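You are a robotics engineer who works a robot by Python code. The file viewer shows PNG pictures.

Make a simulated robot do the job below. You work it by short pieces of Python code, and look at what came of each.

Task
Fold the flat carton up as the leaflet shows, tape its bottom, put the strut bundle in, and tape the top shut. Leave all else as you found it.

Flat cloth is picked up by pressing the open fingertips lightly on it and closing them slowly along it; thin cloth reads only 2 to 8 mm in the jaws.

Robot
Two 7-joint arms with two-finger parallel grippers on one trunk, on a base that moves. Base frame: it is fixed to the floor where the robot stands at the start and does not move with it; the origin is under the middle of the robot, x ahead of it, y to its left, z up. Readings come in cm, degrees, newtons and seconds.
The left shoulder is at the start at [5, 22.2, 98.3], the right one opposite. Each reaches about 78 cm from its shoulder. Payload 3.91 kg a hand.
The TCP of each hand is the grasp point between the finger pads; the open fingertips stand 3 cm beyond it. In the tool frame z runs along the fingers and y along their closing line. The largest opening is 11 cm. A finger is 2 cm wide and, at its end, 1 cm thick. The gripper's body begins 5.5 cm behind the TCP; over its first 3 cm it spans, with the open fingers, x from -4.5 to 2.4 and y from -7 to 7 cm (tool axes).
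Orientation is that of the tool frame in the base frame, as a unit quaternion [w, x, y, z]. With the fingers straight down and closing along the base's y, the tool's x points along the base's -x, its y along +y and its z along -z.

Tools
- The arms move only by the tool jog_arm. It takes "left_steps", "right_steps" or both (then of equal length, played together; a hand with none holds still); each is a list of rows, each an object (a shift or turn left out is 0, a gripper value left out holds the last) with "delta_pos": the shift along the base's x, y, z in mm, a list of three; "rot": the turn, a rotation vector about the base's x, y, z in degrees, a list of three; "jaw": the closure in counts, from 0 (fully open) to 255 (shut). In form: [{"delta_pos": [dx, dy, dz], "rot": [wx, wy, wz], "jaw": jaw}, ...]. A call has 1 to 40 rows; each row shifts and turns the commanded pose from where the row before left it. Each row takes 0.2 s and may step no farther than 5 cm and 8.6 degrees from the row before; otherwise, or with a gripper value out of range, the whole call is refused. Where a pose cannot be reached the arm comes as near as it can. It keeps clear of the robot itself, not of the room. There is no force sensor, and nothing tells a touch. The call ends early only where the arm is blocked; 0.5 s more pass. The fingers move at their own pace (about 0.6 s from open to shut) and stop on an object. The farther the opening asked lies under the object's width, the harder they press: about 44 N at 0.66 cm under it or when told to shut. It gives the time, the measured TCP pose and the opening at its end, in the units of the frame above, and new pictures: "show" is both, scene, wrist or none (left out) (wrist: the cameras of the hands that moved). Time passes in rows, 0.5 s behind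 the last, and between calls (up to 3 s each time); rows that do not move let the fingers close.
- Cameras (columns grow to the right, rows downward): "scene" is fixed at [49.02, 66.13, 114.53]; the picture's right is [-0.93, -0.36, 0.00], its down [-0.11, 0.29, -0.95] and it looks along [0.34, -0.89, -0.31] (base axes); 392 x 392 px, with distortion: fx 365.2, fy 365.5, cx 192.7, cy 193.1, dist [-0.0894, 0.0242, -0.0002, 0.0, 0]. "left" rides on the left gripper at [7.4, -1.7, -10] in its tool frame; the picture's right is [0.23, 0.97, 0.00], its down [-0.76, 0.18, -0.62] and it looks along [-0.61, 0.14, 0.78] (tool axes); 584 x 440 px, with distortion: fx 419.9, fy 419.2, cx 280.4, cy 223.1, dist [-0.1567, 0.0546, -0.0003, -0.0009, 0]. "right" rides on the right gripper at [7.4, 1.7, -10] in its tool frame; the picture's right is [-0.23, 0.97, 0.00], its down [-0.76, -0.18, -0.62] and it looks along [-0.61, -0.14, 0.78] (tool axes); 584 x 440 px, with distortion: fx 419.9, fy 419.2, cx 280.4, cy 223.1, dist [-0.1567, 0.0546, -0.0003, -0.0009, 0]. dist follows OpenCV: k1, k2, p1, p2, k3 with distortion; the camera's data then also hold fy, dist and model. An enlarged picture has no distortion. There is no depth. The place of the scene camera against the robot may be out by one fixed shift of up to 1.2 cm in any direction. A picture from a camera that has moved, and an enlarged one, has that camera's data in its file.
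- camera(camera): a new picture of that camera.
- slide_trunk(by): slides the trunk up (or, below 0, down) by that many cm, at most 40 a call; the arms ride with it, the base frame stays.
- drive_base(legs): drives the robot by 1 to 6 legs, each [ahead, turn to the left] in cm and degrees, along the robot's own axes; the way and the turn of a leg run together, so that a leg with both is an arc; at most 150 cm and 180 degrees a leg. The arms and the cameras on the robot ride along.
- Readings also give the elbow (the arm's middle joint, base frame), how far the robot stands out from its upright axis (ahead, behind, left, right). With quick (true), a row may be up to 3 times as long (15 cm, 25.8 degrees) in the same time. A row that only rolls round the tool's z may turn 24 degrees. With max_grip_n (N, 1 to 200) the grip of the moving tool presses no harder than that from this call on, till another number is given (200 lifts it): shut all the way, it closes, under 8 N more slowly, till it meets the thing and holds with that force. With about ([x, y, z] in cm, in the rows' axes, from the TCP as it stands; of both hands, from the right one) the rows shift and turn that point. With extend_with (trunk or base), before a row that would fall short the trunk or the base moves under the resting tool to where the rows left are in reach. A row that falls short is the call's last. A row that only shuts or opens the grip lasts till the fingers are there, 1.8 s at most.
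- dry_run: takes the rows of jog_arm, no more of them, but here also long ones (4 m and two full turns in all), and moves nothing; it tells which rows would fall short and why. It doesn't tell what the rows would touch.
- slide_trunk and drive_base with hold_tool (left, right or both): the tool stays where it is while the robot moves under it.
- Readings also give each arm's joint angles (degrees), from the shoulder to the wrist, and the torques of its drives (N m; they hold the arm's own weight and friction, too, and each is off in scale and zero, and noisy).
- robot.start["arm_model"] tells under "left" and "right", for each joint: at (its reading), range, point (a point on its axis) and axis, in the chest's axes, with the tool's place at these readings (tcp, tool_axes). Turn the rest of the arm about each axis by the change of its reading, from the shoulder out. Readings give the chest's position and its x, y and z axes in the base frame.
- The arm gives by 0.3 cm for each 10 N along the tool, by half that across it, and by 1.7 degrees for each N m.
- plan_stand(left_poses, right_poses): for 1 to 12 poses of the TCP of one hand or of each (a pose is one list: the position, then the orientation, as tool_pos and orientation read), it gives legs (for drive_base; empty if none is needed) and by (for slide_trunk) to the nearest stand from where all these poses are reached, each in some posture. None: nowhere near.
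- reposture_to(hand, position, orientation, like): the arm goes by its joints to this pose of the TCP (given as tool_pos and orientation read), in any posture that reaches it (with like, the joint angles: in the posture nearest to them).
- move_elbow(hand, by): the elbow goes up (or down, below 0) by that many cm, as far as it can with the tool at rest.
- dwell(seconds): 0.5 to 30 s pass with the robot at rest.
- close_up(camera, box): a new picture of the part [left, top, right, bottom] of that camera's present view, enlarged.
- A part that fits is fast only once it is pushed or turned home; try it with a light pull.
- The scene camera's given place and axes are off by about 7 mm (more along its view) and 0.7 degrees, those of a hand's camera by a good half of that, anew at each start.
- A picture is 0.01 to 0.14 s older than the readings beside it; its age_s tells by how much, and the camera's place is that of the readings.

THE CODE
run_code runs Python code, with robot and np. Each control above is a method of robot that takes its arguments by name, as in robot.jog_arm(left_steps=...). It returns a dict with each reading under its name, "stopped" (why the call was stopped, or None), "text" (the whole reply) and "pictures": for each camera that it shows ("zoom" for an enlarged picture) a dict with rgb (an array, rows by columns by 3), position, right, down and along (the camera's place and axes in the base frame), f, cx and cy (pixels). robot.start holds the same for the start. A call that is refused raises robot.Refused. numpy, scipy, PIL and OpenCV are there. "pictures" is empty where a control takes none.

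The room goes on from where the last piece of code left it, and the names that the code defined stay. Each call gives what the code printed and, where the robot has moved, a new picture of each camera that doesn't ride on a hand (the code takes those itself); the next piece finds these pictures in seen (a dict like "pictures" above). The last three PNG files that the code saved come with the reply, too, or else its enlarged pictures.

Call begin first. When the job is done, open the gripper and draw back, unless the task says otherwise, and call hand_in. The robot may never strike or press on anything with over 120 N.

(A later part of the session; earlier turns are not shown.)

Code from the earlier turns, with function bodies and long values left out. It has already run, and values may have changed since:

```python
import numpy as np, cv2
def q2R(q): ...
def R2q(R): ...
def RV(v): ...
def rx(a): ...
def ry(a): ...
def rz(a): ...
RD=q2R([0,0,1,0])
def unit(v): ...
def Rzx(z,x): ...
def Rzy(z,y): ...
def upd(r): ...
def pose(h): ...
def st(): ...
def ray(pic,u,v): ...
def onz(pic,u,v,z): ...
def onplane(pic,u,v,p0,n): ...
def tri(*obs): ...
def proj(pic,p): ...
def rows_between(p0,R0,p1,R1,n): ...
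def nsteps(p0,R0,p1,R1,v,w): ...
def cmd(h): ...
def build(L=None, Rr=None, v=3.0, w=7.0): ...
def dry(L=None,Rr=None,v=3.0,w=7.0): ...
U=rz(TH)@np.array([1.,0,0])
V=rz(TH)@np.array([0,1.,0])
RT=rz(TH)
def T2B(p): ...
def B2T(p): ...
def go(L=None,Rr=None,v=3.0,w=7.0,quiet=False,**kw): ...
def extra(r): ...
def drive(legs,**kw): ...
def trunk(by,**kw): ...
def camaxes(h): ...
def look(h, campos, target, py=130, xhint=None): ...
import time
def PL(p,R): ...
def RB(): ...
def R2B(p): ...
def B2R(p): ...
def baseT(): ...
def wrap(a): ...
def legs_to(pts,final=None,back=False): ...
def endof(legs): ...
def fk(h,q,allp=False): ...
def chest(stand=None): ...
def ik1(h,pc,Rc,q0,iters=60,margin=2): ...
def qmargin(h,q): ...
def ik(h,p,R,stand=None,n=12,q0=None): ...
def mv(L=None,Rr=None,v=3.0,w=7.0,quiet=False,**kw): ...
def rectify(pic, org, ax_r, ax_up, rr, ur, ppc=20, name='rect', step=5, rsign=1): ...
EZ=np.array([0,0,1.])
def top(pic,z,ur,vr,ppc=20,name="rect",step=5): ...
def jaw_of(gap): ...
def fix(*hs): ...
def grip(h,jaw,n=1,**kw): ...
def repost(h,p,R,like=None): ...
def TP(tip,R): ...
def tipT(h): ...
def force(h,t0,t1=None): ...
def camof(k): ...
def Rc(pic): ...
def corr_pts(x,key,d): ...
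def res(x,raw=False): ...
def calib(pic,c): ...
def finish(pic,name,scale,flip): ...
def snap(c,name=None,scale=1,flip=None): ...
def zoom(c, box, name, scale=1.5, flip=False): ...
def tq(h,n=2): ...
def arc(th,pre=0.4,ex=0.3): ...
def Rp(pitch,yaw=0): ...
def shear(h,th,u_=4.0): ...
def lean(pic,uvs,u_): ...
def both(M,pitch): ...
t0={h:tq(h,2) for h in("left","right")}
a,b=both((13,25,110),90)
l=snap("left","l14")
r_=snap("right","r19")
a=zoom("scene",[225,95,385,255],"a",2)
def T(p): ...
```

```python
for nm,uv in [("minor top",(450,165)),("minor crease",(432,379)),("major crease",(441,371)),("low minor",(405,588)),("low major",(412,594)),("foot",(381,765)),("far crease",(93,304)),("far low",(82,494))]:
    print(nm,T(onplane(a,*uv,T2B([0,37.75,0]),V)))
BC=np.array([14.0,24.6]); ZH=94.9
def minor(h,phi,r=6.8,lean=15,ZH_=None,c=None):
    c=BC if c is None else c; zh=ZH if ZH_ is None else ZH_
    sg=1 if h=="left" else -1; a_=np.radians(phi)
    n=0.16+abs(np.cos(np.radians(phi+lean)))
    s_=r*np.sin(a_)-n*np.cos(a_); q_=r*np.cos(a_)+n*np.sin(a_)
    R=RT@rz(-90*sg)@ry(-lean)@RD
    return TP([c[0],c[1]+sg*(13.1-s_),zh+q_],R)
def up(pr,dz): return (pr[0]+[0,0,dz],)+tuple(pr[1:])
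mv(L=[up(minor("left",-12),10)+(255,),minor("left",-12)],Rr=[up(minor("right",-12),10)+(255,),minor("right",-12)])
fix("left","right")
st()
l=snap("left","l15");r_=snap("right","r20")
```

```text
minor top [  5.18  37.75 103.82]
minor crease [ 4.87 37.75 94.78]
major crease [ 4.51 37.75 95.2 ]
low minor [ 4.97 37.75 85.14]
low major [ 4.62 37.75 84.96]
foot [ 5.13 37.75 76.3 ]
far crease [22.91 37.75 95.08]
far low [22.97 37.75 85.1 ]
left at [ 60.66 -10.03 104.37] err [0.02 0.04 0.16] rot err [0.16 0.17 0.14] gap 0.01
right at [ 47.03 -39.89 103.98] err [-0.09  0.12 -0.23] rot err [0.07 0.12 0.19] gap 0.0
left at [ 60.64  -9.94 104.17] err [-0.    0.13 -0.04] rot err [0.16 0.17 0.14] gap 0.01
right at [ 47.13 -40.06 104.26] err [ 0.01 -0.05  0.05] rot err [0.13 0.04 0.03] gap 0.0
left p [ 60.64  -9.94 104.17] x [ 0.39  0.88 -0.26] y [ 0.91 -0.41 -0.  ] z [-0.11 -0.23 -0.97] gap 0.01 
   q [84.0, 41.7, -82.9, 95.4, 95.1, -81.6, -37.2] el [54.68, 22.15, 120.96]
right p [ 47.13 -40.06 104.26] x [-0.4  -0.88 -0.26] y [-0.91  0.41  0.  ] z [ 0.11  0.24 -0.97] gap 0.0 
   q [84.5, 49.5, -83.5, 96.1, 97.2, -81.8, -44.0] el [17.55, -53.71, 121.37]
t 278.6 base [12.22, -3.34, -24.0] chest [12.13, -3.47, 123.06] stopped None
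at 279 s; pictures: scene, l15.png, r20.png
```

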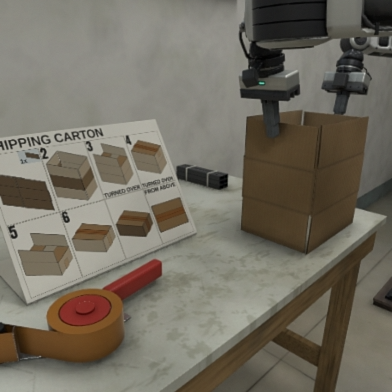

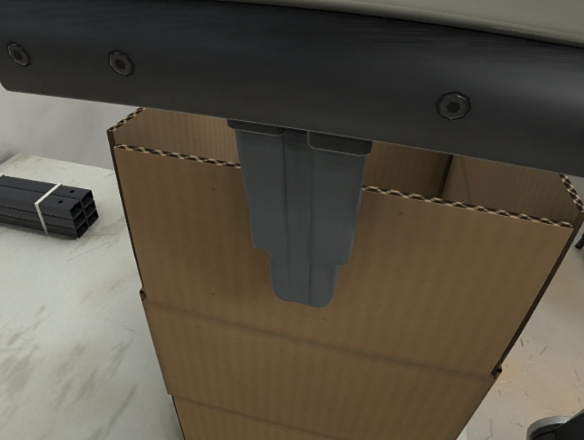

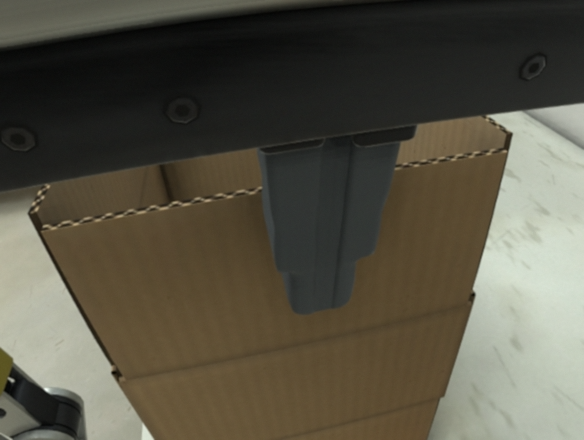

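```python
t0={h:tq(h,2) for h in("left","right")}
def foldminor(phis,**kw):
    mv(L=[minor("left",p_,**kw) for p_ in phis],Rr=[minor("right",p_,**kw) for p_ in phis],v=0.7,quiet=True)
    print(phis[-1],tipT("left"),tipT("right"),force("left",t0["left"]),force("right",t0["right"]))
foldminor([0,10,20,30]); foldminor([40,50,60])
l=snap("left","l15");r_=snap("right","r20")
```

```text
30 [ 14.    35.32 101.19] [ 13.86  13.85 101.5 ] [-1.33  5.97  3.43] [-1.04 -4.85  1.71]
60 [14.11 32.14 98.55] [14.06 16.9  99.03] [-1.03  4.49  2.83] [-0.77 -5.51  3.32]
at 284 s; pictures: scene, l15.png, r20.png
```

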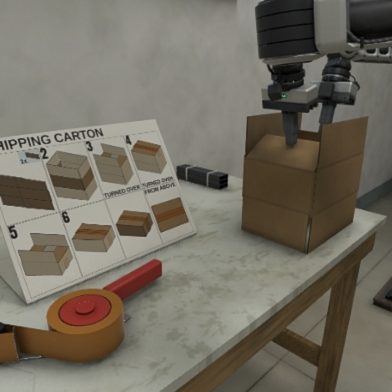

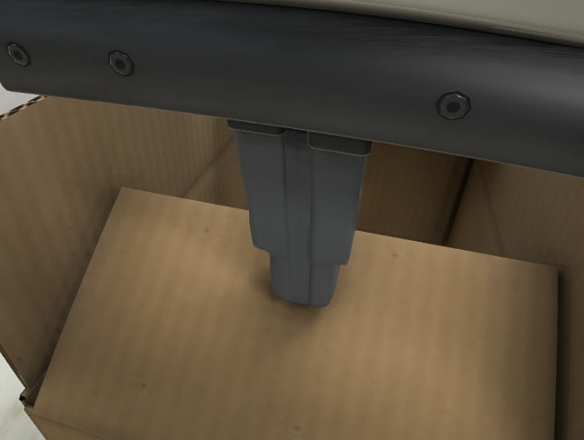

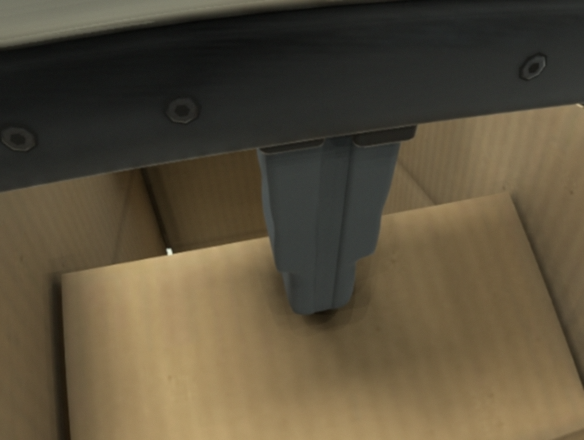

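```python
foldminor([70,80,90]); foldminor([100,110,118])
l=snap("left","l15");r_=snap("right","r20")
foldminor([110,100,90,80,70])
mv(L=[up(minor("left",70),6)],Rr=[up(minor("right",70),6)],v=1.5)
l2=snap("left","l16");r2=snap("right","r21")
```

```text
90 [14.24 30.87 95.45] [14.06 18.29 95.84] [0.28 0.36 2.94] [ 0.45 -0.6   2.1 ]
118 [14.16 31.16 92.57] [14.02 17.87 93.02] [-0.2   2.28  4.57] [1.82 2.16 2.11]
70 [13.98 31.39 97.49] [14.   17.71 97.67] [-0.97  0.6   0.43] [ 0.14 -0.32 -1.56]
left at [ 57.25 -17.93 106.29] err [ 0.25  0.21 -0.07] rot err [-0.3   0.01  0.09] gap 0.01
right at [ 50.94 -32.02 106.69] err [ 0.17 -0.08  0.33] rot err [-0.05 -0.06 -0.16] gap 0.0
at 290 s; pictures: scene, r20.png, l16.png, r21.png
```

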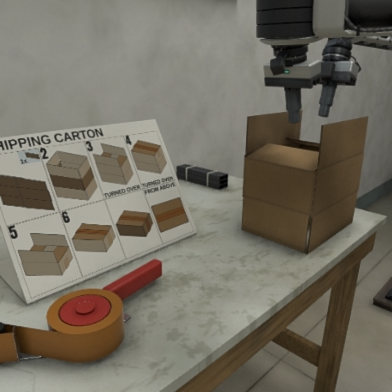

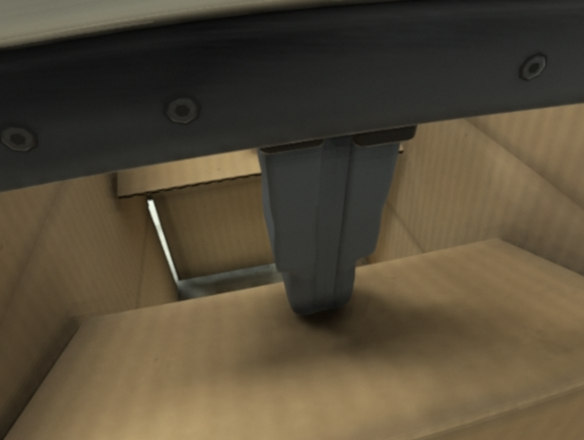

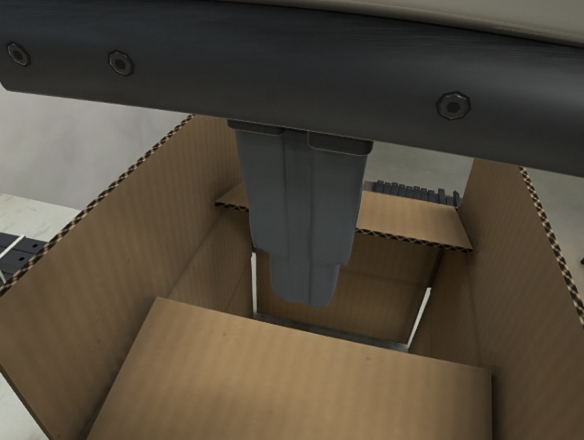

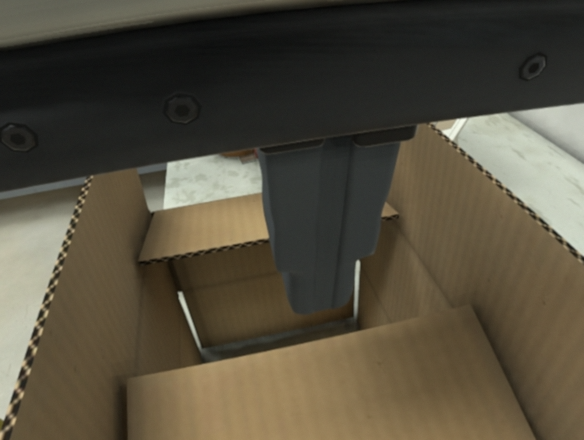

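```python
for nm,x,y in [("left flap far",(157,297),(399,215)),("left flap near",(491,369),(139,261)),("right flap far",(215,203),(472,306)),("right flap near",(472,248),(127,377))]:
    p,e=tri((l2,*x),(r2,*y)); t=T(p); print(nm,t,e,"angle",90-np.degrees(np.arcsin((t[2]-0.16-ZH)/9.05)))
```

```text
left flap far [22.59 28.72 96.99] [0.13, 0.13] angle 77.68918768161137
left flap near [ 5.28 28.96 97.14] [0.27, 0.27] angle 76.68559423032909
right flap far [22.85 19.91 97.36] [0.18, 0.18] angle 75.27193233399949
right flap near [ 5.54 20.17 97.54] [0.22, 0.22] angle 74.11210394441746
at 290 s; pictures: none, as the robot has not moved
```

```python
mv(L=[minor("left",70)],Rr=[minor("right",70)],v=1.5)
fix("left","right")
phis=[80,90,100,110,120,129]
mv(L=[minor("left",p_) for p_ in phis],Rr=[minor("right",p_+(1 if p_>115 else 0)) for p_ in phis],v=0.7)
print(tipT("left"),tipT("right"))
foldminor([120,110,100,90,80,70])
mv(L=[up(minor("left",70),6)],Rr=[up(minor("right",70),6)],v=1.5)
l2=snap("left","l16");r2=snap("right","r21")
```

```text
left at [ 57.06 -18.09 100.33] err [ 0.06  0.05 -0.03] rot err [-0.3   0.01  0.09] gap 0.01
right at [ 50.91 -32.12 100.36] err [ 0.14 -0.18  0.  ] rot err [ 0.05 -0.01 -0.08] gap 0.0
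left at [ 56.98 -18.14 100.52] err [-0.02  0.    0.16] rot err [-0.3   0.01  0.09] gap 0.01
right at [ 50.68 -31.99 100.5 ] err [-0.09 -0.05  0.14] rot err [ 0.05 -0.01 -0.08] gap 0.0
left at [ 57.06 -17.88  94.36] err [-0.11 -0.11  0.09] rot err [-0.1   0.12  0.  ] gap 0.01
right at [ 50.61 -32.21  94.45] err [0.03 0.16 0.27] rot err [ 0.27 -0.14 -0.09] gap 0.0
[13.95 31.65 91.46] [13.97 17.51 91.56]
70 [13.99 31.46 97.26] [13.98 17.7  97.63] [ 0.72  0.8  -1.01] [ 1.1   1.41 -3.76]
left at [ 57.11 -18.01 106.29] err [ 0.11  0.13 -0.07] rot err [ 0.15  0.14 -0.01] gap 0.01
right at [ 50.66 -31.79 106.38] err [-0.11  0.15  0.02] rot err [ 0.12 -0.09 -0.25] gap 0.0
at 299 s; pictures: scene, l16.png, r21.png
```

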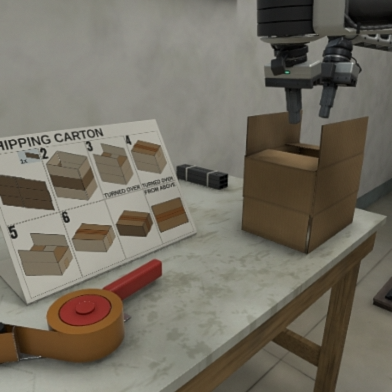

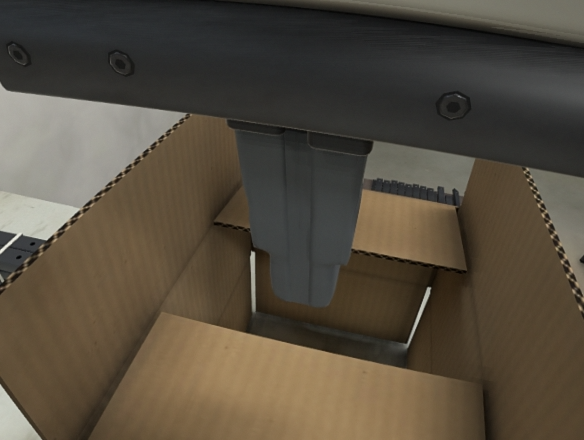

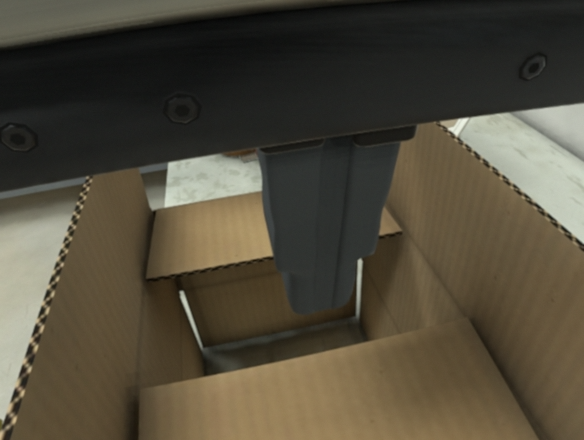

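```python
for nm,x,y in [("left flap far",(162,311),(402,232)),("left flap near",(484,382),(146,277)),("right flap far",(214,222),(470,317)),("right flap near",(467,269),(139,388))]:
    p,e=tri((l2,*x),(r2,*y)); t=T(p); print(nm,t,e,"angle",90-np.degrees(np.arcsin((t[2]-0.16-ZH)/9.05)))
# gun model: frame axes h (roller->handle), f (leading side), w=h x f (roll side)
def gunR(d,lean):
    d=unit(d); a_=np.radians(lean); h=EZ*np.cos(a_)+d*np.sin(a_); f=d*np.cos(a_)-EZ*np.sin(a_)
    return np.c_[h,f,np.cross(h,f)]
def gripT(hg,tilt,flip=False,wg=0.8):
    # tool pose in gun frame
    t=np.radians(tilt); z=np.array([-np.sin(t),0,-np.cos(t)]); x=np.array([np.cos(t),0,-np.sin(t)])*(-1 if flip else 1)
    return np.array([hg,-3.1,wg]),Rzx(z,x)
def toolfor(roller,d,lean,G):
    Rg_=gunR(d,lean); return np.array(roller)+Rg_@G[0],Rg_@G[1]
def evalpath(h,c,yaw,G,stand,ztop=95.5,show=False):
    d=RT@rz(yaw)@np.array([1.,0,0]); c=T2B([c[0],c[1],0])
    pts=[(-16,ztop-5,-5),(-14.5,ztop+1.2,10),(-6,ztop+1.2,25),(4,ztop+1.2,35),(13,ztop+1.2,50),(14.5,ztop-5,60),(14.5,ztop-5,20)]
    best=None
    for q0 in ([100,40,-90,90,60,-60,0],[60,60,-60,90,90,-60,-60],[90,50,-90,90,-60,60,0],[90,60,-90,100,100,-50,100],[90,60,-90,100,130,-50,-100]):
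        q=q0;ms=[];qs=[]
        for s_,z_,ln in pts:
            p,R=toolfor(c+d*s_+EZ*z_,d,ln,G); so=ik(h,p,R,stand,n=1,q0=q)
            if not so: break
            q=so[0][1]; ms.append(so[0][0]); qs.append((q.round(),T(so[0][2]).round()))
        sc=(len(ms),min(ms) if ms else 0)
        if best is None or sc>best[0]: best=(sc,qs)
    if show:
        for x in best[1]: print("   ",x)
    return best[0]
for tilt in (15,35):
  for yaw in (180,150,120):
    for stand in ((-26,27,0,118),(-34,27,0,118),(-26,17,0,118),(-26,37,0,118)):
        print(tilt,yaw,stand,evalpath("right",(15,24),yaw,gripT(20,tilt),stand))
```

```text
left flap far [22.5  28.5  95.65] [0.09, 0.09] angle 86.2438495961466
left flap near [ 5.24 28.72 95.89] [0.22, 0.22] angle 84.71960383029642
right flap far [22.83 20.32 95.94] [0.21, 0.21] angle 84.40463431410613
right flap near [ 5.52 20.5  96.06] [0.15, 0.15] angle 83.6263208367641
15 180 (-26, 27, 0, 118) (3, 27.873457222123974)
15 180 (-34, 27, 0, 118) (0, 0)
15 180 (-26, 17, 0, 118) (4, 2.0)
15 180 (-26, 37, 0, 118) (3, 20.972221825006827)
15 150 (-26, 27, 0, 118) (3, 7.21228056241543)
15 150 (-34, 27, 0, 118) (4, 2.952116038631175)
15 150 (-26, 17, 0, 118) (4, 4.807344960555554)
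15 150 (-26, 37, 0, 118) (3, 8.556262259615238)
15 120 (-26, 27, 0, 118) (2, 9.548382904935892)
15 120 (-34, 27, 0, 118) (5, 4.720128032474168)
15 120 (-26, 17, 0, 118) (4, 7.876875403484782)
15 120 (-26, 37, 0, 118) (2, 14.987932914528898)
35 180 (-26, 27, 0, 118) (3, 24.313242245196122)
35 180 (-34, 27, 0, 118) (0, 0)
35 180 (-26, 17, 0, 118) (0, 0)
35 180 (-26, 37, 0, 118) (3, 19.482332009761897)
35 150 (-26, 27, 0, 118) (3, 9.669594505161143)
35 150 (-34, 27, 0, 118) (7, 2.0558886967044856)
35 150 (-26, 17, 0, 118) (4, 12.416083251778446)
35 150 (-26, 37, 0, 118) (3, 7.84874495804462)
35 120 (-26, 27, 0, 118) (4, 8.4707310193088)
35 120 (-34, 27, 0, 118) (4, 23.120067439379)
35 120 (-26, 17, 0, 118) (4, 2.435576560485064)
35 120 (-26, 37, 0, 118) (2, 20.00430436863951)
at 299 s; pictures: none, as the robot has not moved
```

```python
mv(L=[(T2B([8,42,124]),RT@rz(-90)@ry(-15)@RD)],Rr=[(T2B([5,-12,122]),RT@rz(60)@ry(-15)@RD)])
best=None
for yaw in (-110,-125,-140):
  for pt in (30,50):
    R=RT@rz(yaw)@ry(-(90-pt))@RD
    so=ik("left",T2B([8,40,126]),R,n=1)
    print(yaw,pt,[(round(s_[0]),s_[1].round()) for s_ in so])
```

```text
left at [ 55.46  -6.8  123.92] err [-0.11 -0.09 -0.08] rot err [ 0.12 -0.01  0.01] gap 0.01
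right at [ 30.2  -54.65 122.32] err [-0.42  0.04  0.32] rot err [-0.16 -0.26 -0.04] gap 0.0
-110 30 [(25, array([ 82.,  47., -55.,  91., 139., -89., -55.]))]
-110 50 [(18, array([ 92.,  43., -60.,  91., 127., -97., -49.]))]
-125 30 [(13, array([  84.,   40.,  -57.,   81.,  142., -102.,  -65.]))]
-125 50 [(8, array([  93.,   38.,  -61.,   84.,  130., -107.,  -62.]))]
-140 30 [(2, array([  91.,   33.,  -67.,   70.,  148., -113.,  -77.]))]
-140 50 [(2, array([  98.,   33.,  -70.,   76.,  135., -113.,  -77.]))]
at 302 s; pictures: scene
```

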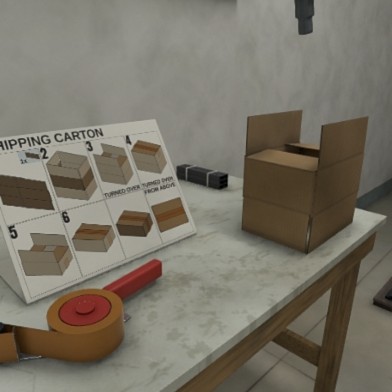

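```python
mv(L=[(T2B([8,40,126]),RT@rz(-135)@ry(-60)@RD,0)])
l=snap("left","l17",1.3)
st()
```

```text
left at [ 54.71  -8.39 126.02] err [-0.04  0.15  0.02] rot err [-0.19 -0.13 -0.08] gap 11.01
left p [ 54.71  -8.39 126.02] x [ 0.47  0.17 -0.87] y [ 0.35 -0.94  0.  ] z [-0.81 -0.31 -0.5 ] gap 11.01 
   q [84.1, 33.7, -55.2, 74.0, 141.8, -111.9, -69.0] el [55.37, 18.27, 122.14]
right p [ 30.27 -54.54 122.3 ] x [-0.78 -0.57 -0.26] y [-0.59  0.81 -0.  ] z [ 0.21  0.15 -0.97] gap 0.0 
   q [99.2, 80.4, -67.2, 100.6, 107.5, -108.5, -33.1] el [1.81, -55.18, 125.42]
t 304.3 base [12.25, -3.25, -24.2] chest [12.1, -3.21, 123.64] stopped None
at 304 s; pictures: scene, l17.png
```

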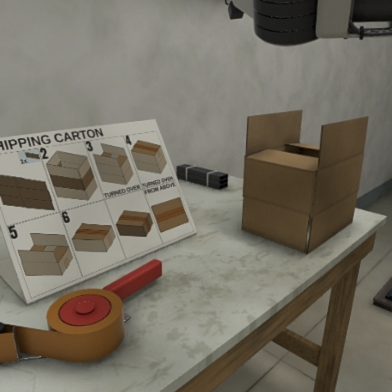

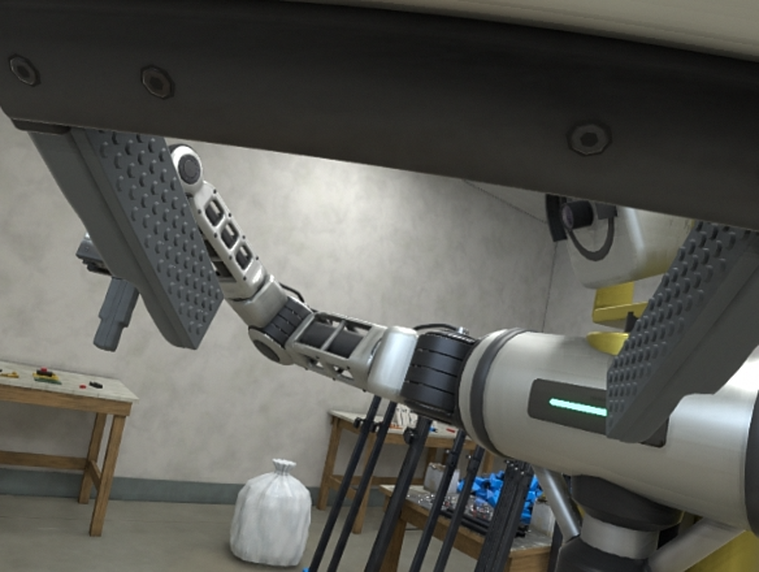

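```python
mv(L=[(T2B([3,45,122]),RT@rz(-30)@ry(-15)@RD)])
import itertools
ZTOP=95.5
STROKE=[(-14.5,-5,0),(-14.3,1.2,8),(-6,1.2,15),(3,1.2,20),(13,1.2,45),(14.4,-5,54),(14.4,-5,25)]
res_=[]
for yaw,x,y,zc,tilt in itertools.product(range(90,181,15),range(42,70,3),range(-36,12,4),(100,106,112,118,123),(0,15,30)):
    d=rz(yaw)@np.array([1.,0,0]); G_=gripT(19.5,tilt); m=99
    for s_,z_,ln in STROKE:
        rol=np.array([x,y,ZTOP+z_])+d*s_; p,R=toolfor(rol,d,ln,G_); wr=p-19*R[:,2]
        dist=np.linalg.norm(wr-[5,-22.2,zc]); he=rol+gunR(d,ln)@[30,-3.1,0]
        m=min(m,56.5-dist,dist-24,he[0]-24,(wr[0]-22) if wr[1]>-35 else 99)
    res_.append((round(m,1),yaw,x,y,zc,tilt))
res_.sort(reverse=True)
for yaw in range(90,181,15):
    for tilt in (0,15,30):
        print([r for r in res_ if r[1]==yaw and r[5]==tilt][:3])
```

```text
left at [ 52.29  -2.06 121.91] err [ 0.04 -0.14 -0.09] rot err [ 0.42 -0.06  0.12] gap 11.01
[(np.float64(12.6), 90, 60, -28, 106, 0), (np.float64(12.6), 90, 60, -28, 100, 0), (np.float64(12.4), 90, 60, -24, 106, 0)]
[(np.float64(12.8), 90, 54, -24, 100, 15), (np.float64(12.6), 90, 57, -28, 100, 15), (np.float64(12.4), 90, 54, -28, 100, 15)]
[(np.float64(12.5), 90, 54, -28, 106, 30), (np.float64(12.4), 90, 54, -32, 106, 30), (np.float64(11.7), 90, 51, -28, 100, 30)]
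[(np.float64(11.5), 105, 60, -12, 112, 0), (np.float64(11.5), 105, 60, -12, 106, 0), (np.float64(11.5), 105, 60, -12, 100, 0)]
[(np.float64(11.1), 105, 60, -16, 118, 15), (np.float64(11.1), 105, 60, -16, 112, 15), (np.float64(11.1), 105, 60, -16, 106, 15)]
[(np.float64(9.8), 105, 60, -16, 112, 30), (np.float64(9.5), 105, 60, -20, 118, 30), (np.float64(9.4), 105, 60, -20, 123, 30)]
[(np.float64(6.8), 120, 63, 4, 112, 0), (np.float64(6.7), 120, 63, 4, 106, 0), (np.float64(6.7), 120, 63, 0, 112, 0)]
[(np.float64(6.1), 120, 63, 0, 118, 15), (np.float64(6.1), 120, 63, 0, 112, 15), (np.float64(5.8), 120, 63, -4, 118, 15)]
[(np.float64(5.0), 120, 60, 0, 118, 30), (np.float64(5.0), 120, 60, 0, 112, 30), (np.float64(5.0), 120, 60, 0, 106, 30)]
[(np.float64(3.0), 135, 60, 4, 112, 0), (np.float64(2.9), 135, 60, 8, 112, 0), (np.float64(2.9), 135, 60, 4, 106, 0)]
[(np.float64(1.6), 135, 60, 8, 123, 15), (np.float64(1.6), 135, 60, 8, 118, 15), (np.float64(1.6), 135, 60, 8, 112, 15)]
[(np.float64(0.3), 135, 60, 8, 123, 30), (np.float64(0.3), 135, 60, 8, 118, 30), (np.float64(0.3), 135, 60, 8, 112, 30)]
[(np.float64(-0.9), 150, 57, 4, 112, 0), (np.float64(-1.0), 150, 57, 8, 112, 0), (np.float64(-1.0), 150, 57, 4, 106, 0)]
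[(np.float64(-2.6), 150, 57, 8, 123, 15), (np.float64(-2.6), 150, 57, 8, 118, 15), (np.float64(-2.6), 150, 57, 8, 112, 15)]
[(np.float64(-4.8), 150, 57, 8, 123, 30), (np.float64(-4.8), 150, 57, 8, 118, 30), (np.float64(-4.8), 150, 57, 8, 112, 30)]
[(np.float64(-5.6), 165, 54, 8, 118, 0), (np.float64(-5.6), 165, 54, 8, 112, 0), (np.float64(-5.6), 165, 54, 8, 106, 0)]
[(np.float64(-5.6), 165, 54, 8, 123, 15), (np.float64(-5.6), 165, 54, 8, 118, 15), (np.float64(-5.6), 165, 54, 8, 112, 15)]
[(np.float64(-7.3), 165, 54, 8, 123, 30), (np.float64(-7.3), 165, 54, 8, 118, 30), (np.float64(-7.3), 165, 54, 8, 112, 30)]
[(np.float64(-9.8), 180, 51, 8, 123, 0), (np.float64(-9.8), 180, 51, 8, 118, 0), (np.float64(-9.8), 180, 51, 8, 112, 0)]
[(np.float64(-9.8), 180, 51, 8, 123, 15), (np.float64(-9.8), 180, 51, 8, 118, 15), (np.float64(-9.8), 180, 51, 8, 112, 15)]
[(np.float64(-9.8), 180, 51, 8, 123, 30), (np.float64(-9.8), 180, 51, 8, 118, 30), (np.float64(-9.8), 180, 51, 8, 112, 30)]
at 308 s; pictures: scene
```

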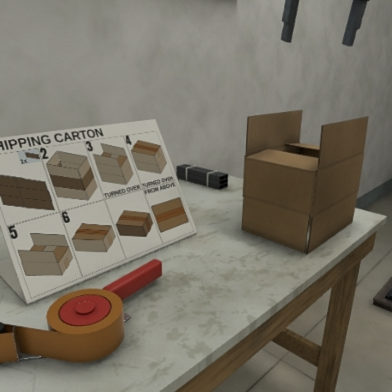

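```python
SEEDS=[[100,40,-90,90,60,-60,0],[70,60,-70,90,110,-70,-60],[90,50,-90,90,-60,60,120],[90,60,-90,100,130,-70,-100],[70,50,-70,90,120,-70,120]]
def pathik(h,poses,stand,seeds=SEEDS):
    best=None
    for q0 in seeds:
        q=q0;ms=[];qs=[]
        for p,R in poses:
            so=ik(h,p,R,stand,n=1,q0=q)
            if not so: break
            q=so[0][1]; ms.append(so[0][0]); qs.append((q.round(),T(so[0][2]).round()))
        sc=(len(ms),round(min(ms)) if ms else 0)
        if best is None or sc>best[0]: best=(sc,qs)
    return best
def holdpose(c,d,s_,lat,psi,pitch,z_):
    # tips at s along d, lat to the plate side; the hand leans toward d turned by psi to the plate side
    w_=np.cross(EZ,d); ld=d*np.cos(np.radians(psi))-w_*np.sin(np.radians(psi))
    z=-ld*np.cos(np.radians(pitch))-EZ*np.sin(np.radians(pitch)); R=Rzx(z,ld)
    return (c+d*s_-w_*lat+EZ*z_-3*z,R)
c=T2B([15,24,0])
for yaw in (180,165):
  d=RT@rz(yaw)@np.array([1.,0,0])
  for tilt in (15,30):
    G_=gripT(19.5,tilt)
    PS=[toolfor(c+d*s_+EZ*(ZTOP+z_),d,ln,G_) for s_,z_,ln in STROKE]
    for v_ in (24,30):
      for zc in (110,120):
        A=(-25,v_,0,zc);B=(-43,v_,0,zc)
        print(yaw,tilt,v_,zc,"R1",pathik("right",PS[:4],A,SEEDS[1:2])[0],"R2",pathik("right",PS[3:],B,SEEDS[1:2])[0],"L1",pathik("left",[holdpose(c,d,9,0,30,55,ZTOP+0.5),holdpose(c,d,0,7,70,55,ZTOP+0.5)],A,SEEDS[:1])[0],"L2",pathik("left",[holdpose(c,d,0,7,70,55,ZTOP+0.5)],B,SEEDS[:1])[0])
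```

```text
180 15 24 110 R1 (4, 13) R2 (2, 8) L1 (0, 0) L2 (1, 49)
180 15 24 120 R1 (4, 10) R2 (4, 5) L1 (2, 2) L2 (1, 55)
180 15 30 110 R1 (4, 11) R2 (2, 8) L1 (2, 11) L2 (1, 47)
180 15 30 120 R1 (4, 10) R2 (4, 5) L1 (2, 11) L2 (1, 47)
180 30 24 110 R1 (4, 16) R2 (2, 2) L1 (0, 0) L2 (1, 49)
180 30 24 120 R1 (4, 9) R2 (1, 35) L1 (2, 2) L2 (1, 55)
180 30 30 110 R1 (4, 16) R2 (2, 4) L1 (2, 11) L2 (1, 47)
180 30 30 120 R1 (4, 8) R2 (1, 31) L1 (2, 11) L2 (1, 47)
165 15 24 110 R1 (4, 3) R2 (2, 5) L1 (0, 0) L2 (1, 39)
165 15 24 120 R1 (4, 2) R2 (4, 4) L1 (0, 0) L2 (1, 46)
165 15 30 110 R1 (4, 2) R2 (1, 23) L1 (2, 6) L2 (1, 38)
165 15 30 120 R1 (3, 4) R2 (1, 21) L1 (2, 7) L2 (1, 38)
165 30 24 110 R1 (0, 0) R2 (2, 3) L1 (0, 0) L2 (1, 39)
165 30 24 120 R1 (4, 2) R2 (2, 2) L1 (0, 0) L2 (1, 46)
165 30 30 110 R1 (0, 0) R2 (1, 29) L1 (2, 6) L2 (1, 38)
165 30 30 120 R1 (3, 2) R2 (1, 32) L1 (2, 7) L2 (1, 38)
at 308 s; pictures: none, as the robot has not moved
```

```python
d=RT@np.array([-1.,0,0])
for tilt,flip,zc,uB in ((15,False,116,-50),(15,True,116,-50),(30,False,116,-52),(0,False,116,-48)):
    G_=gripT(19.5,tilt,flip)
    PS=[toolfor(c+d*s_+EZ*(ZTOP+z_),d,ln,G_) for s_,z_,ln in STROKE]
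    for nm,ps,stand in (("A",PS[:4],(-26,27,0,zc)),("B",PS[3:],(uB,27,0,zc))):
        b=pathik("right",ps,stand); print(tilt,flip,nm,b[0])
        for x in b[1]: print("    ",x[0],x[1])
```

```text
15 False A (4, 13)
     [ 78.  25. -67.  56. -40.  67. -73.] [  6.  -6. 111.]
     [ 83.  32. -66.  70. -42.  61. -69.] [  5.  -9. 113.]
     [ 79.  48. -66. 105. -46.  45. -62.] [ -0. -16. 113.]
     [ 80.  62. -68. 131. -54.  31. -51.] [ -5. -21. 114.]
15 False B (4, 15)
     [ 81.  28. -62.  64. 135. -62.  98.] [-18.  -8. 113.]
     [ 67.  56. -63. 122. 120. -29.  98.] [-28. -19. 110.]
     [ 49.  60. -63. 129. 116. -20.  77.] [-32. -20. 106.]
     [ 67.  49. -65. 107. 129. -39. 102.] [-26. -17. 109.]
15 True A (4, 13)
     [ 77.  25. -64.  56. 138. -68. -72.] [  6.  -6. 111.]
     [ 81.  31. -63.  70. 136. -62. -68.] [  5.  -9. 113.]
     [ 77.  48. -63. 105. 131. -46. -60.] [ -0. -16. 112.]
     [ 77.  61. -64. 131. 124. -33. -50.] [ -5. -20. 113.]
15 True B (4, 15)
     [ 81.  28. -62.  64. 135. -61. -82.] [-18.  -8. 113.]
     [ 67.  56. -63. 122. 120. -29. -83.] [-28. -19. 110.]
     [  49.   60.  -64.  129.  116.  -19. -103.] [-32. -20. 106.]
     [ 67.  49. -65. 107. 129. -39. -78.] [-26. -17. 109.]
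30 False A (4, 12)
     [ 81.  22. -62.  55. 121. -75. 118.] [  7.  -5. 113.]
     [ 85.  28. -61.  70. 119. -71. 124.] [  6.  -8. 115.]
     [ 82.  44. -60. 105. 113. -57. 139.] [  1. -15. 114.]
     [ 82.  56. -60. 132. 105. -48. 155.] [ -3. -19. 115.]
30 False B (4, 10)
     [ 87.  25. -64.  60. 120. -66. 108.] [-19.  -6. 116.]
     [ 79.  55. -70. 124.  90. -33. 131.] [-29. -19. 113.]
     [ 63.  60. -75. 134.  57. -21. 141.] [-32. -20. 109.]
     [ 83.  48. -77. 106. 114. -40. 122.] [-26. -16. 114.]
0 False A (4, 16)
     [ 61.  15. -32.  54. -58.  75. -73.] [  5.  -2. 104.]
     [ 62.  19. -31.  68. -59.  71. -68.] [  5.  -4. 104.]
     [ 48.  30. -28. 102. -62.  60. -60.] [ -0.  -9. 100.]
     [ 36.  40. -24. 128. -66.  50. -54.] [ -6. -14.  98.]
0 False B (4, 22)
     [ 70.  27. -51.  66. 141. -63.  90.] [-17.  -7. 108.]
     [ 48.  49. -45. 118. 134. -40.  78.] [-27. -17. 103.]
     [ 29.  51. -43. 122. 132. -39.  56.] [-32. -17.  99.]
     [ 50.  45. -50. 105. 140. -45.  87.] [-25. -15. 103.]
at 308 s; pictures: none, as the robot has not moved
```

```python
R90=RT@rz(90.3)@RD
mv(L=[(T2B([3,52,120]),RT@rz(-30)@ry(-15)@RD)],Rr=[(T2B([15,15,115]),R90,jaw_of(4)),(T2B([23.15,24.7,109]),R90)][0:1])
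mv(Rr=[(T2B([23.15,24.7,109]),R90)])
fix("right")
r_=snap("right","r22")
print(T(onz(r_,300,200,104.2)))
```

```text
left at [ 54.98   4.31 119.87] err [-0.15 -0.15 -0.13] rot err [ 0.03 -0.13 -0.16] gap 11.01
right at [ 50.6  -34.18 115.16] err [-0.24  0.02  0.16] rot err [-0.41  0.   -0.24] gap 3.98
right at [ 62.04 -28.45 109.  ] err [-0.22  0.26  0.  ] rot err [-0.32  0.07 -0.24] gap 3.98
right at [ 62.29 -28.7  109.1 ] err [0.03 0.01 0.1 ] rot err [0.25 0.03 0.33] gap 3.98
[ 24.18  30.42 104.2 ]
at 313 s; pictures: scene, r22.png
```

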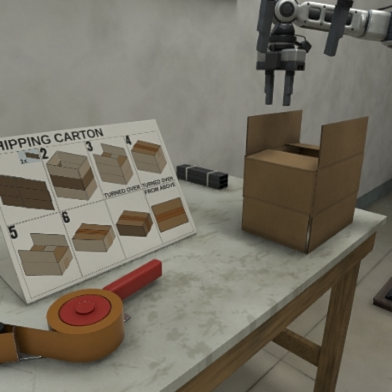

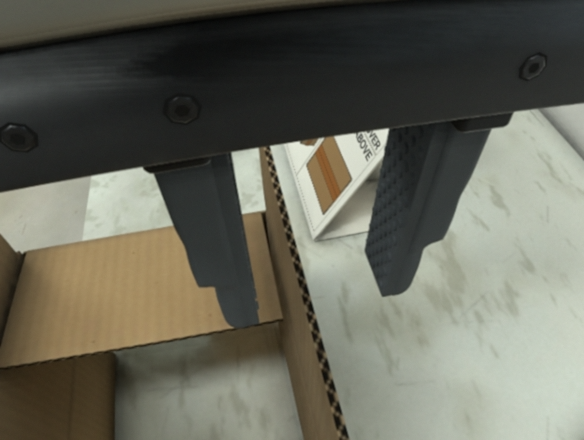

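```python
print(T(onz(r_,268,152,104.2)),T(onz(r_,344,435,104.2)))
mv(Rr=[(T2B([23.15,24.7,101.5]),R90)],v=1.5)
grip("right",255)
def turnpose(cen,a_): 
    o=rz(a_)@np.array([9.15,0.1,0]); return (T2B([cen[0]+o[0],cen[1]+o[1],101.75]),RT@rz(90.3+a_)@RD)
mv(Rr=[turnpose((15,24.4),-5),turnpose((17,24),-20)]+[turnpose((18,24),a_) for a_ in (-35,-50,-65,-80,-90.3)],v=0.8,w=4)
p,R=turnpose((18,24),-90.3)
mv(Rr=[(p-[0,0,0.3],R)])
grip("right",jaw_of(3))
mv(Rr=[(p+[0,0,9],R)],v=2)
```

```text
[ 23.26  33.96 104.2 ] [ 23.45  20.27 104.2 ]
right at [ 62.32 -28.84 101.37] err [ 0.06 -0.13 -0.13] rot err [0.1  0.06 0.08] gap 3.98
right gap 0.3 pos [ 23.26  24.62 101.39] None 
right at [ 53.59 -35.9  101.67] err [ 0.03 -0.31 -0.08] rot err [-0.16 -0.2   0.17] gap 0.3
right at [ 53.56 -35.84 101.51] err [-0.   -0.25  0.06] rot err [-0.16 -0.2   0.17] gap 0.3
right gap 3.01 pos [ 18.14  14.64 101.51] None 
right at [ 53.66 -35.77 110.75] err [ 0.1  -0.18  0.  ] rot err [-0.25 -0.06  0.17] gap 3.01
at 323 s; pictures: scene
```

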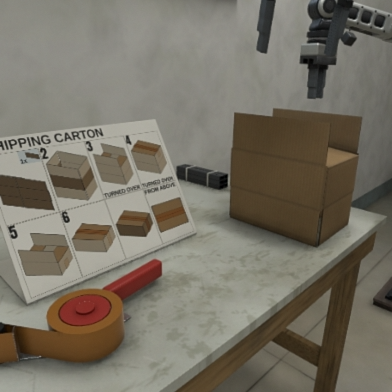

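```python
mv(L=[(T2B([5,36,124]),Rp(98),0)],Rr=[(T2B([5,12,124]),Rp(98),0)])
l=snap("left","l18");r_=snap("right","r23")
```

```text
left at [ 50.17 -11.   124.01] err [-0.2  -0.05  0.01] rot err [-0.04  0.1   0.24] gap 11.01
right at [ 40.67 -33.07 124.21] err [ 0.17 -0.25  0.21] rot err [-0.16 -0.46  0.35] gap 10.94
at 324 s; pictures: scene, l18.png, r23.png
```

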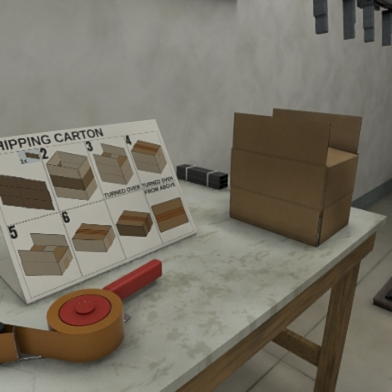

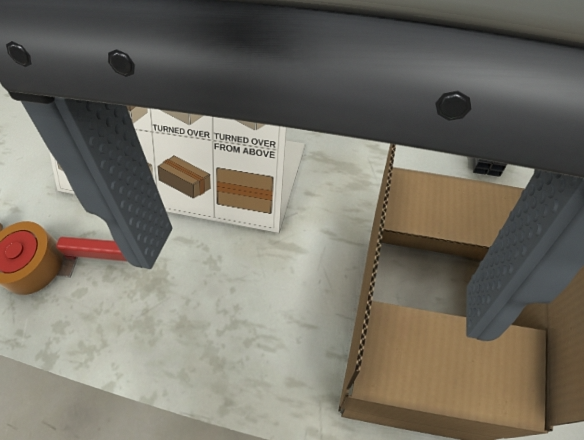

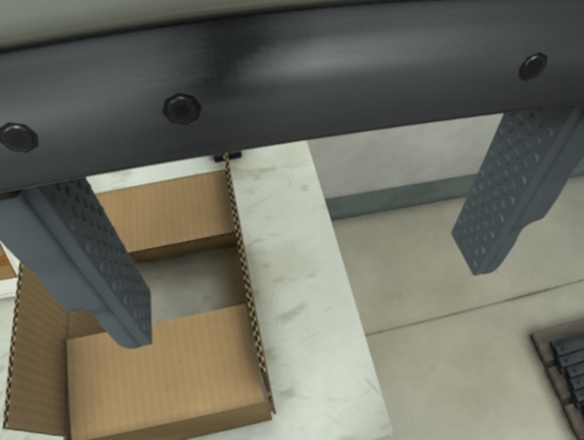

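```python
A_=[T(onz(l,392,147,104.25)),T(onz(l,358,371,104.25)),T(onz(r_,226,155,104.25)),T(onz(r_,264,371,104.25))]
print(A_)
BC=np.array([(A_[1][0]+A_[3][0])/2+12.7,np.mean([a_[1] for a_ in A_])]); print(BC)
ZM=95.2
def major(h,phi,r=5.8,lean=30,c=None,zh=None,du=0,yaw=0):
    c=BC if c is None else c; zh=ZM if zh is None else zh
    sg=1 if h=="left" else -1; a_=np.radians(phi)
    n=0.16+abs(np.cos(np.radians(phi+lean)))
    s_=r*np.sin(a_)-n*np.cos(a_); q_=r*np.cos(a_)+n*np.sin(a_)
    R=RT@rz(yaw-90*sg)@ry(-lean)@RD
    o=rz(yaw)@np.array([du,sg*(9.1-s_),0])
    return TP([c[0]+o[0],c[1]+o[1],zh+q_],R)
j6=jaw_of(6)
mv(L=[up(major("left",-15),12)+(j6,),major("left",-15)],Rr=[up(major("right",-15),12)+(j6,),major("right",-15)])
fix("left","right")
dry(L=[major("left",p_) for p_ in (0,30,60,92)],Rr=[major("right",p_) for p_ in (0,30,60,92)])
st()
```

```text
[array([ 25.89,  32.83, 104.25]), array([  5.13,  32.54, 104.25]), array([ 25.61,  14.5 , 104.25]), array([  5.83,  14.39, 104.25])]
[18.18 23.57]
left at [ 62.7  -15.65 103.26] err [0.01 0.03 0.15] rot err [ 0.07 -0.03 -0.03] gap 6.03
right at [ 51.66 -39.97 103.17] err [-0.18 -0.25  0.06] rot err [ 0.39 -0.23 -0.08] gap 5.94
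left at [ 62.78 -15.87 102.99] err [ 0.09 -0.19 -0.12] rot err [ 0.07 -0.03 -0.03] gap 6.03
right at [ 51.96 -39.65 103.27] err [0.12 0.07 0.16] rot err [-0.16  0.11  0.08] gap 5.94
every row is in reach
left p [ 62.78 -15.87 102.99] x [ 0.36  0.79 -0.5 ] y [ 0.91 -0.41 -0.  ] z [-0.21 -0.45 -0.87] gap 6.03 
   q [80.5, 35.9, -81.5, 82.5, 103.7, -71.0, -47.7] el [54.88, 19.19, 118.88]
right p [ 51.96 -39.65 103.27] x [-0.36 -0.79 -0.5 ] y [-0.91  0.41  0.  ] z [ 0.2   0.45 -0.87] gap 5.94 
   q [81.7, 45.8, -83.0, 83.4, 108.4, -72.6, -56.2] el [19.47, -52.73, 119.47]
t 329.4 base [12.25, -3.25, -24.2] chest [12.09, -3.32, 122.6] stopped None
at 329 s; pictures: scene
```

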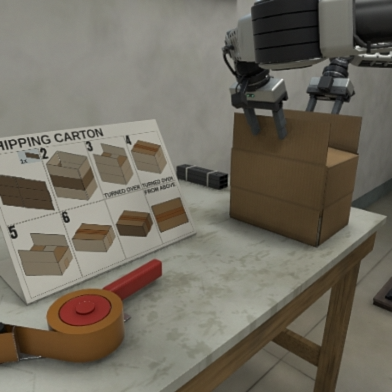

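```python
t0={h:tq(h,2) for h in("left","right")}
def foldmajor(phis,**kw):
    mv(L=[major("left",p_,**kw) for p_ in phis],Rr=[major("right",p_,**kw) for p_ in phis],v=0.6,quiet=True)
    Fl,Fr=force("left",t0["left"]),force("right",t0["right"])
    print(phis[-1],tipT("left"),tipT("right"),Fl,Fr); return Fl,Fr
foldmajor([0,10,20,30]); foldmajor([40,50,60]); foldmajor([70,80]); foldmajor([86]);foldmajor([90])
l=snap("left","l19");r_=snap("right","r24")
a=zoom("scene",[215,100,375,260],"a",2)
```

```text
30 [ 18.38  30.81 100.44] [ 18.2   16.47 100.66] [ 1.05 15.2   2.22] [ -6.14 -16.46   1.79]
60 [18.25 27.92 98.24] [18.47 19.22 98.45] [-1.58 10.91  4.35] [-3.62 -8.53  2.68]
80 [18.39 27.31 96.79] [18.38 20.12 97.16] [-0.88  9.64  6.78] [-3.44 -8.62  6.7 ]
86 [18.24 27.13 96.34] [18.4  20.08 96.41] [-3.06  8.87  7.74] [-2.09 -8.66  7.55]
90 [18.09 26.95 96.09] [18.4  20.34 96.21] [1.91 4.7  6.02] [-3.55 -8.8   8.56]
at 336 s; pictures: scene, l19.png, r24.png, a.png
```

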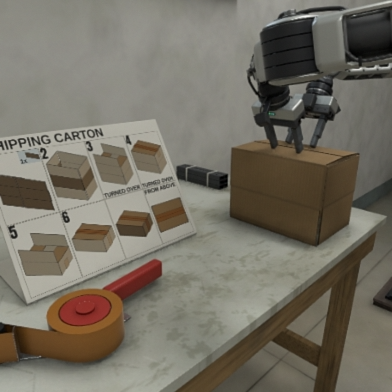

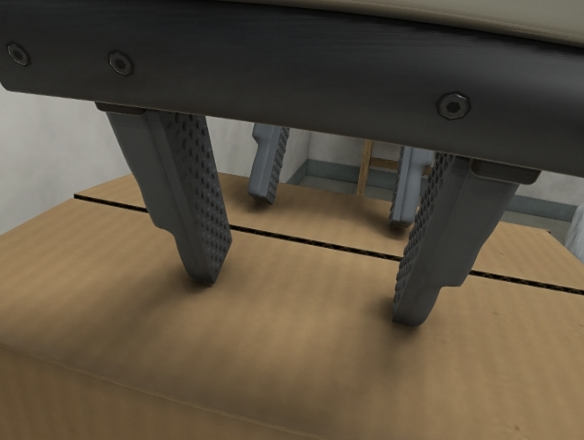

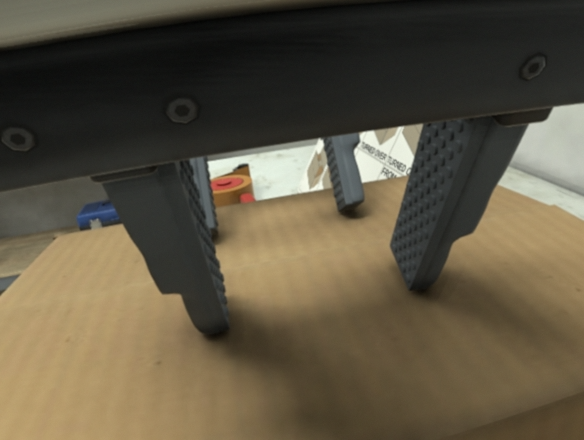

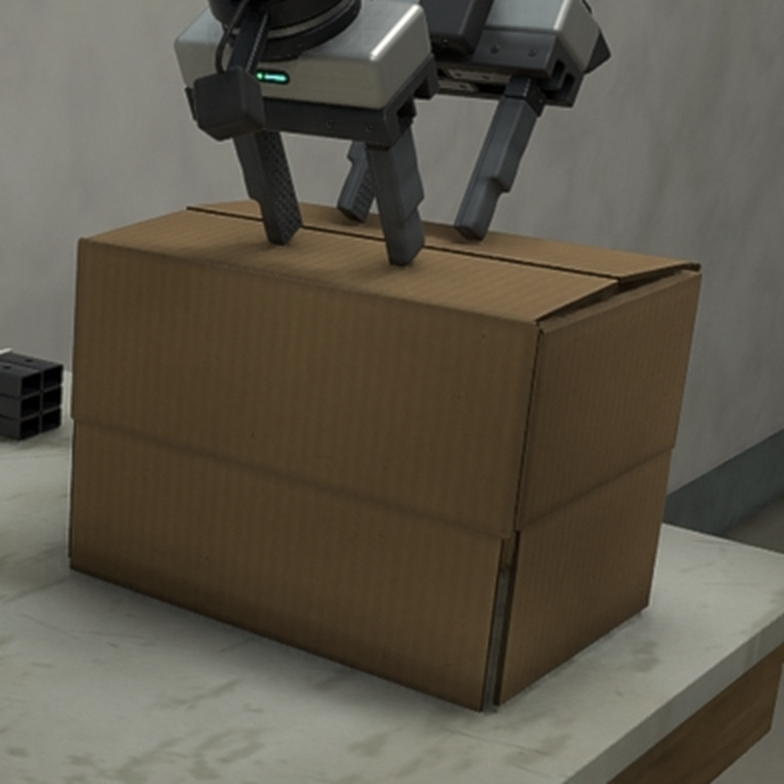

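```python
for p_ in (93,96,99):
    Fl,Fr=foldmajor([p_])
    if max(Fl[2],Fr[2])>17: break
a=zoom("scene",[215,100,375,260],"a",2)
l=snap("left","l19")
upd(robot.dwell(seconds=20))
print(force("left",t0["left"]),force("right",t0["right"]))
foldmajor([90,80,70,60,50,40])
mv(L=[up(major("left",40),8)],Rr=[up(major("right",40),8)],v=1.5)
b=zoom("scene",[215,100,375,260],"b",2)
```

```text
93 [18.32 26.8  95.87] [18.29 20.37 95.93] [0.63 4.27 5.48] [-2.43 -6.9   6.53]
96 [18.31 26.78 95.85] [18.29 20.36 95.87] [ 0.27  6.95 11.5 ] [-1.13 -7.41 10.03]
99 [18.31 26.76 95.85] [18.3  20.34 95.88] [-3.81  9.3  15.56] [-1.46 -9.31 14.57]
[-1.42  5.66 13.49] [-1.2  -7.62 12.96]
40 [18.1  29.16 99.71] [ 18.38  17.96 100.03] [ 0.6   0.1  -0.89] [-2.5  -3.35  1.46]
left at [ 60.35 -21.13 110.32] err [ 0.1  -0.04 -0.24] rot err [ 0.17  0.03 -0.06] gap 6.04
right at [ 54.32 -34.2  110.39] err [ 0.04  0.12 -0.17] rot err [-0.33  0.03 -0.12] gap 5.95
at 362 s; pictures: scene, a.png, l19.png, b.png
```

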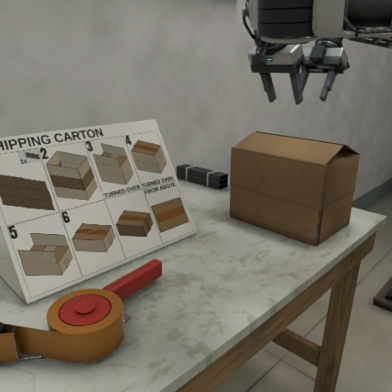

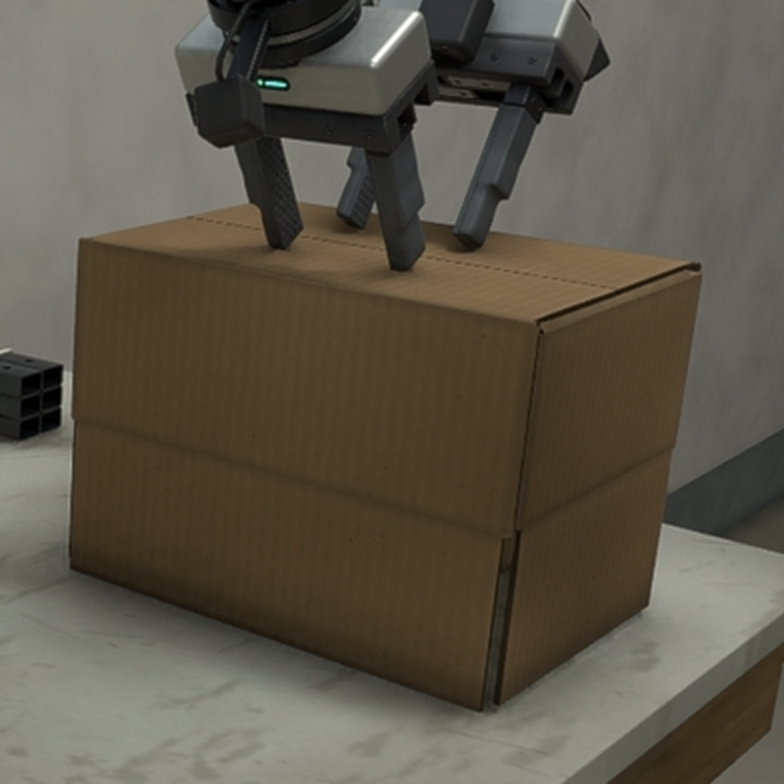

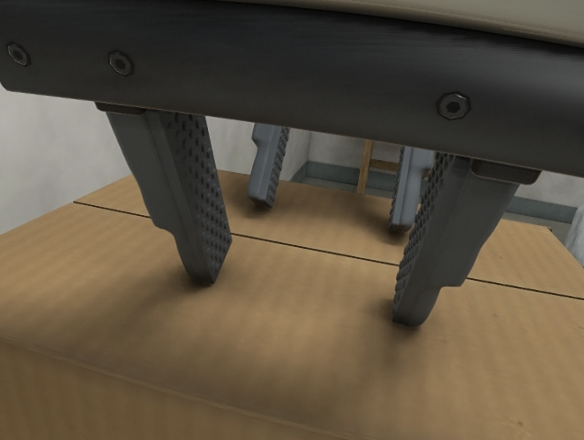

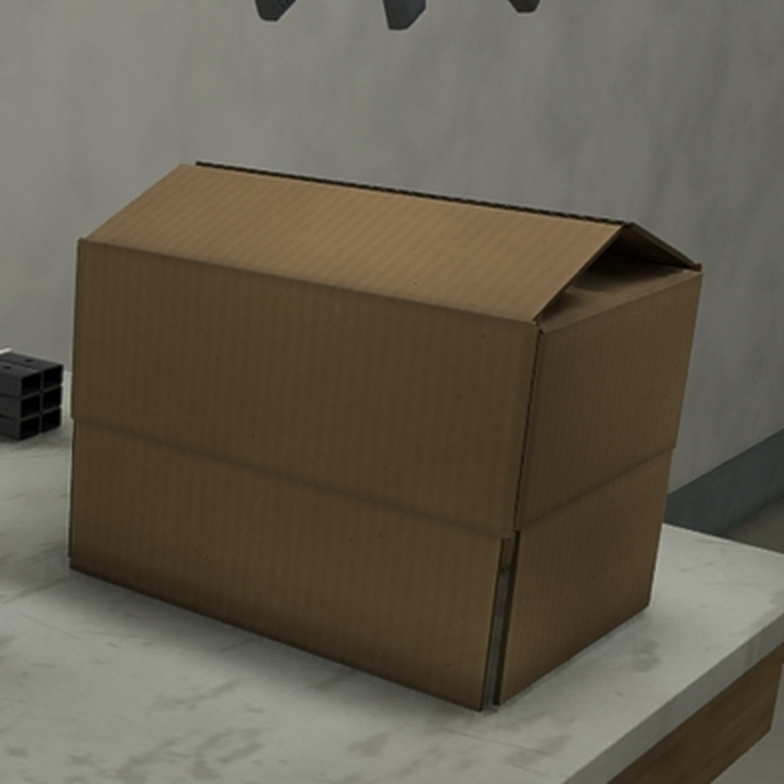

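```python
def flapang(pic,uv,u_):
    t=T(onplane(pic,*uv,T2B([u_,0,0]),U)); return t
print(flapang(b,(620,225),5.5),flapang(a,(614,288),5.5))
mv(L=[major("left",55)],Rr=[major("right",55)],v=1.5)
foldmajor([65,75,85,92,96])
tt=time.time()
for i in range(4):
    upd(robot.dwell(seconds=30)); print(force("left",t0["left"]),force("right",t0["right"]),time.time()-tt)
foldmajor([90,80,70,60,50])
mv(L=[up(major("left",50),8)],Rr=[up(major("right",50),8)],v=1.5)
b=zoom("scene",[215,100,375,260],"b",2)
```

```text
[ 5.5  23.73 98.36] [ 5.5  23.39 95.25]
left at [ 59.82 -22.43 100.96] err [ 0.09 -0.19 -0.37] rot err [ 0.11  0.12 -0.07] gap 6.04
right at [ 54.89 -33.15 101.22] err [ 0.09  0.01 -0.11] rot err [-0.29  0.16 -0.02] gap 5.95
96 [18.09 26.9  95.86] [18.26 20.29 95.74] [-2.5   6.05 13.46] [-2.13 -8.14 12.39]
[-0.69  4.61 11.07] [-1.76 -6.58 10.98] 28.009960651397705
[-1.64  4.97 12.11] [-2.52 -7.18 11.45] 49.98259973526001
[ 0.34  4.78 14.19] [-1.67 -6.06 10.51] 75.02219867706299
[ 1.04  4.01 13.31] [-1.13 -6.18 10.72] 96.15491509437561
50 [18.37 28.33 98.92] [18.2  18.7  99.29] [-0.91  2.12  0.13] [-1.08 -2.99  0.64]
left at [ 60.07 -22.04 109.56] err [ 0.18 -0.14 -0.22] rot err [ 0.2   0.18 -0.1 ] gap 6.04
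right at [ 54.82 -33.5  109.96] err [0.18 0.01 0.18] rot err [-0.31  0.14  0.07] gap 5.95
at 490 s; pictures: scene, b.png
```

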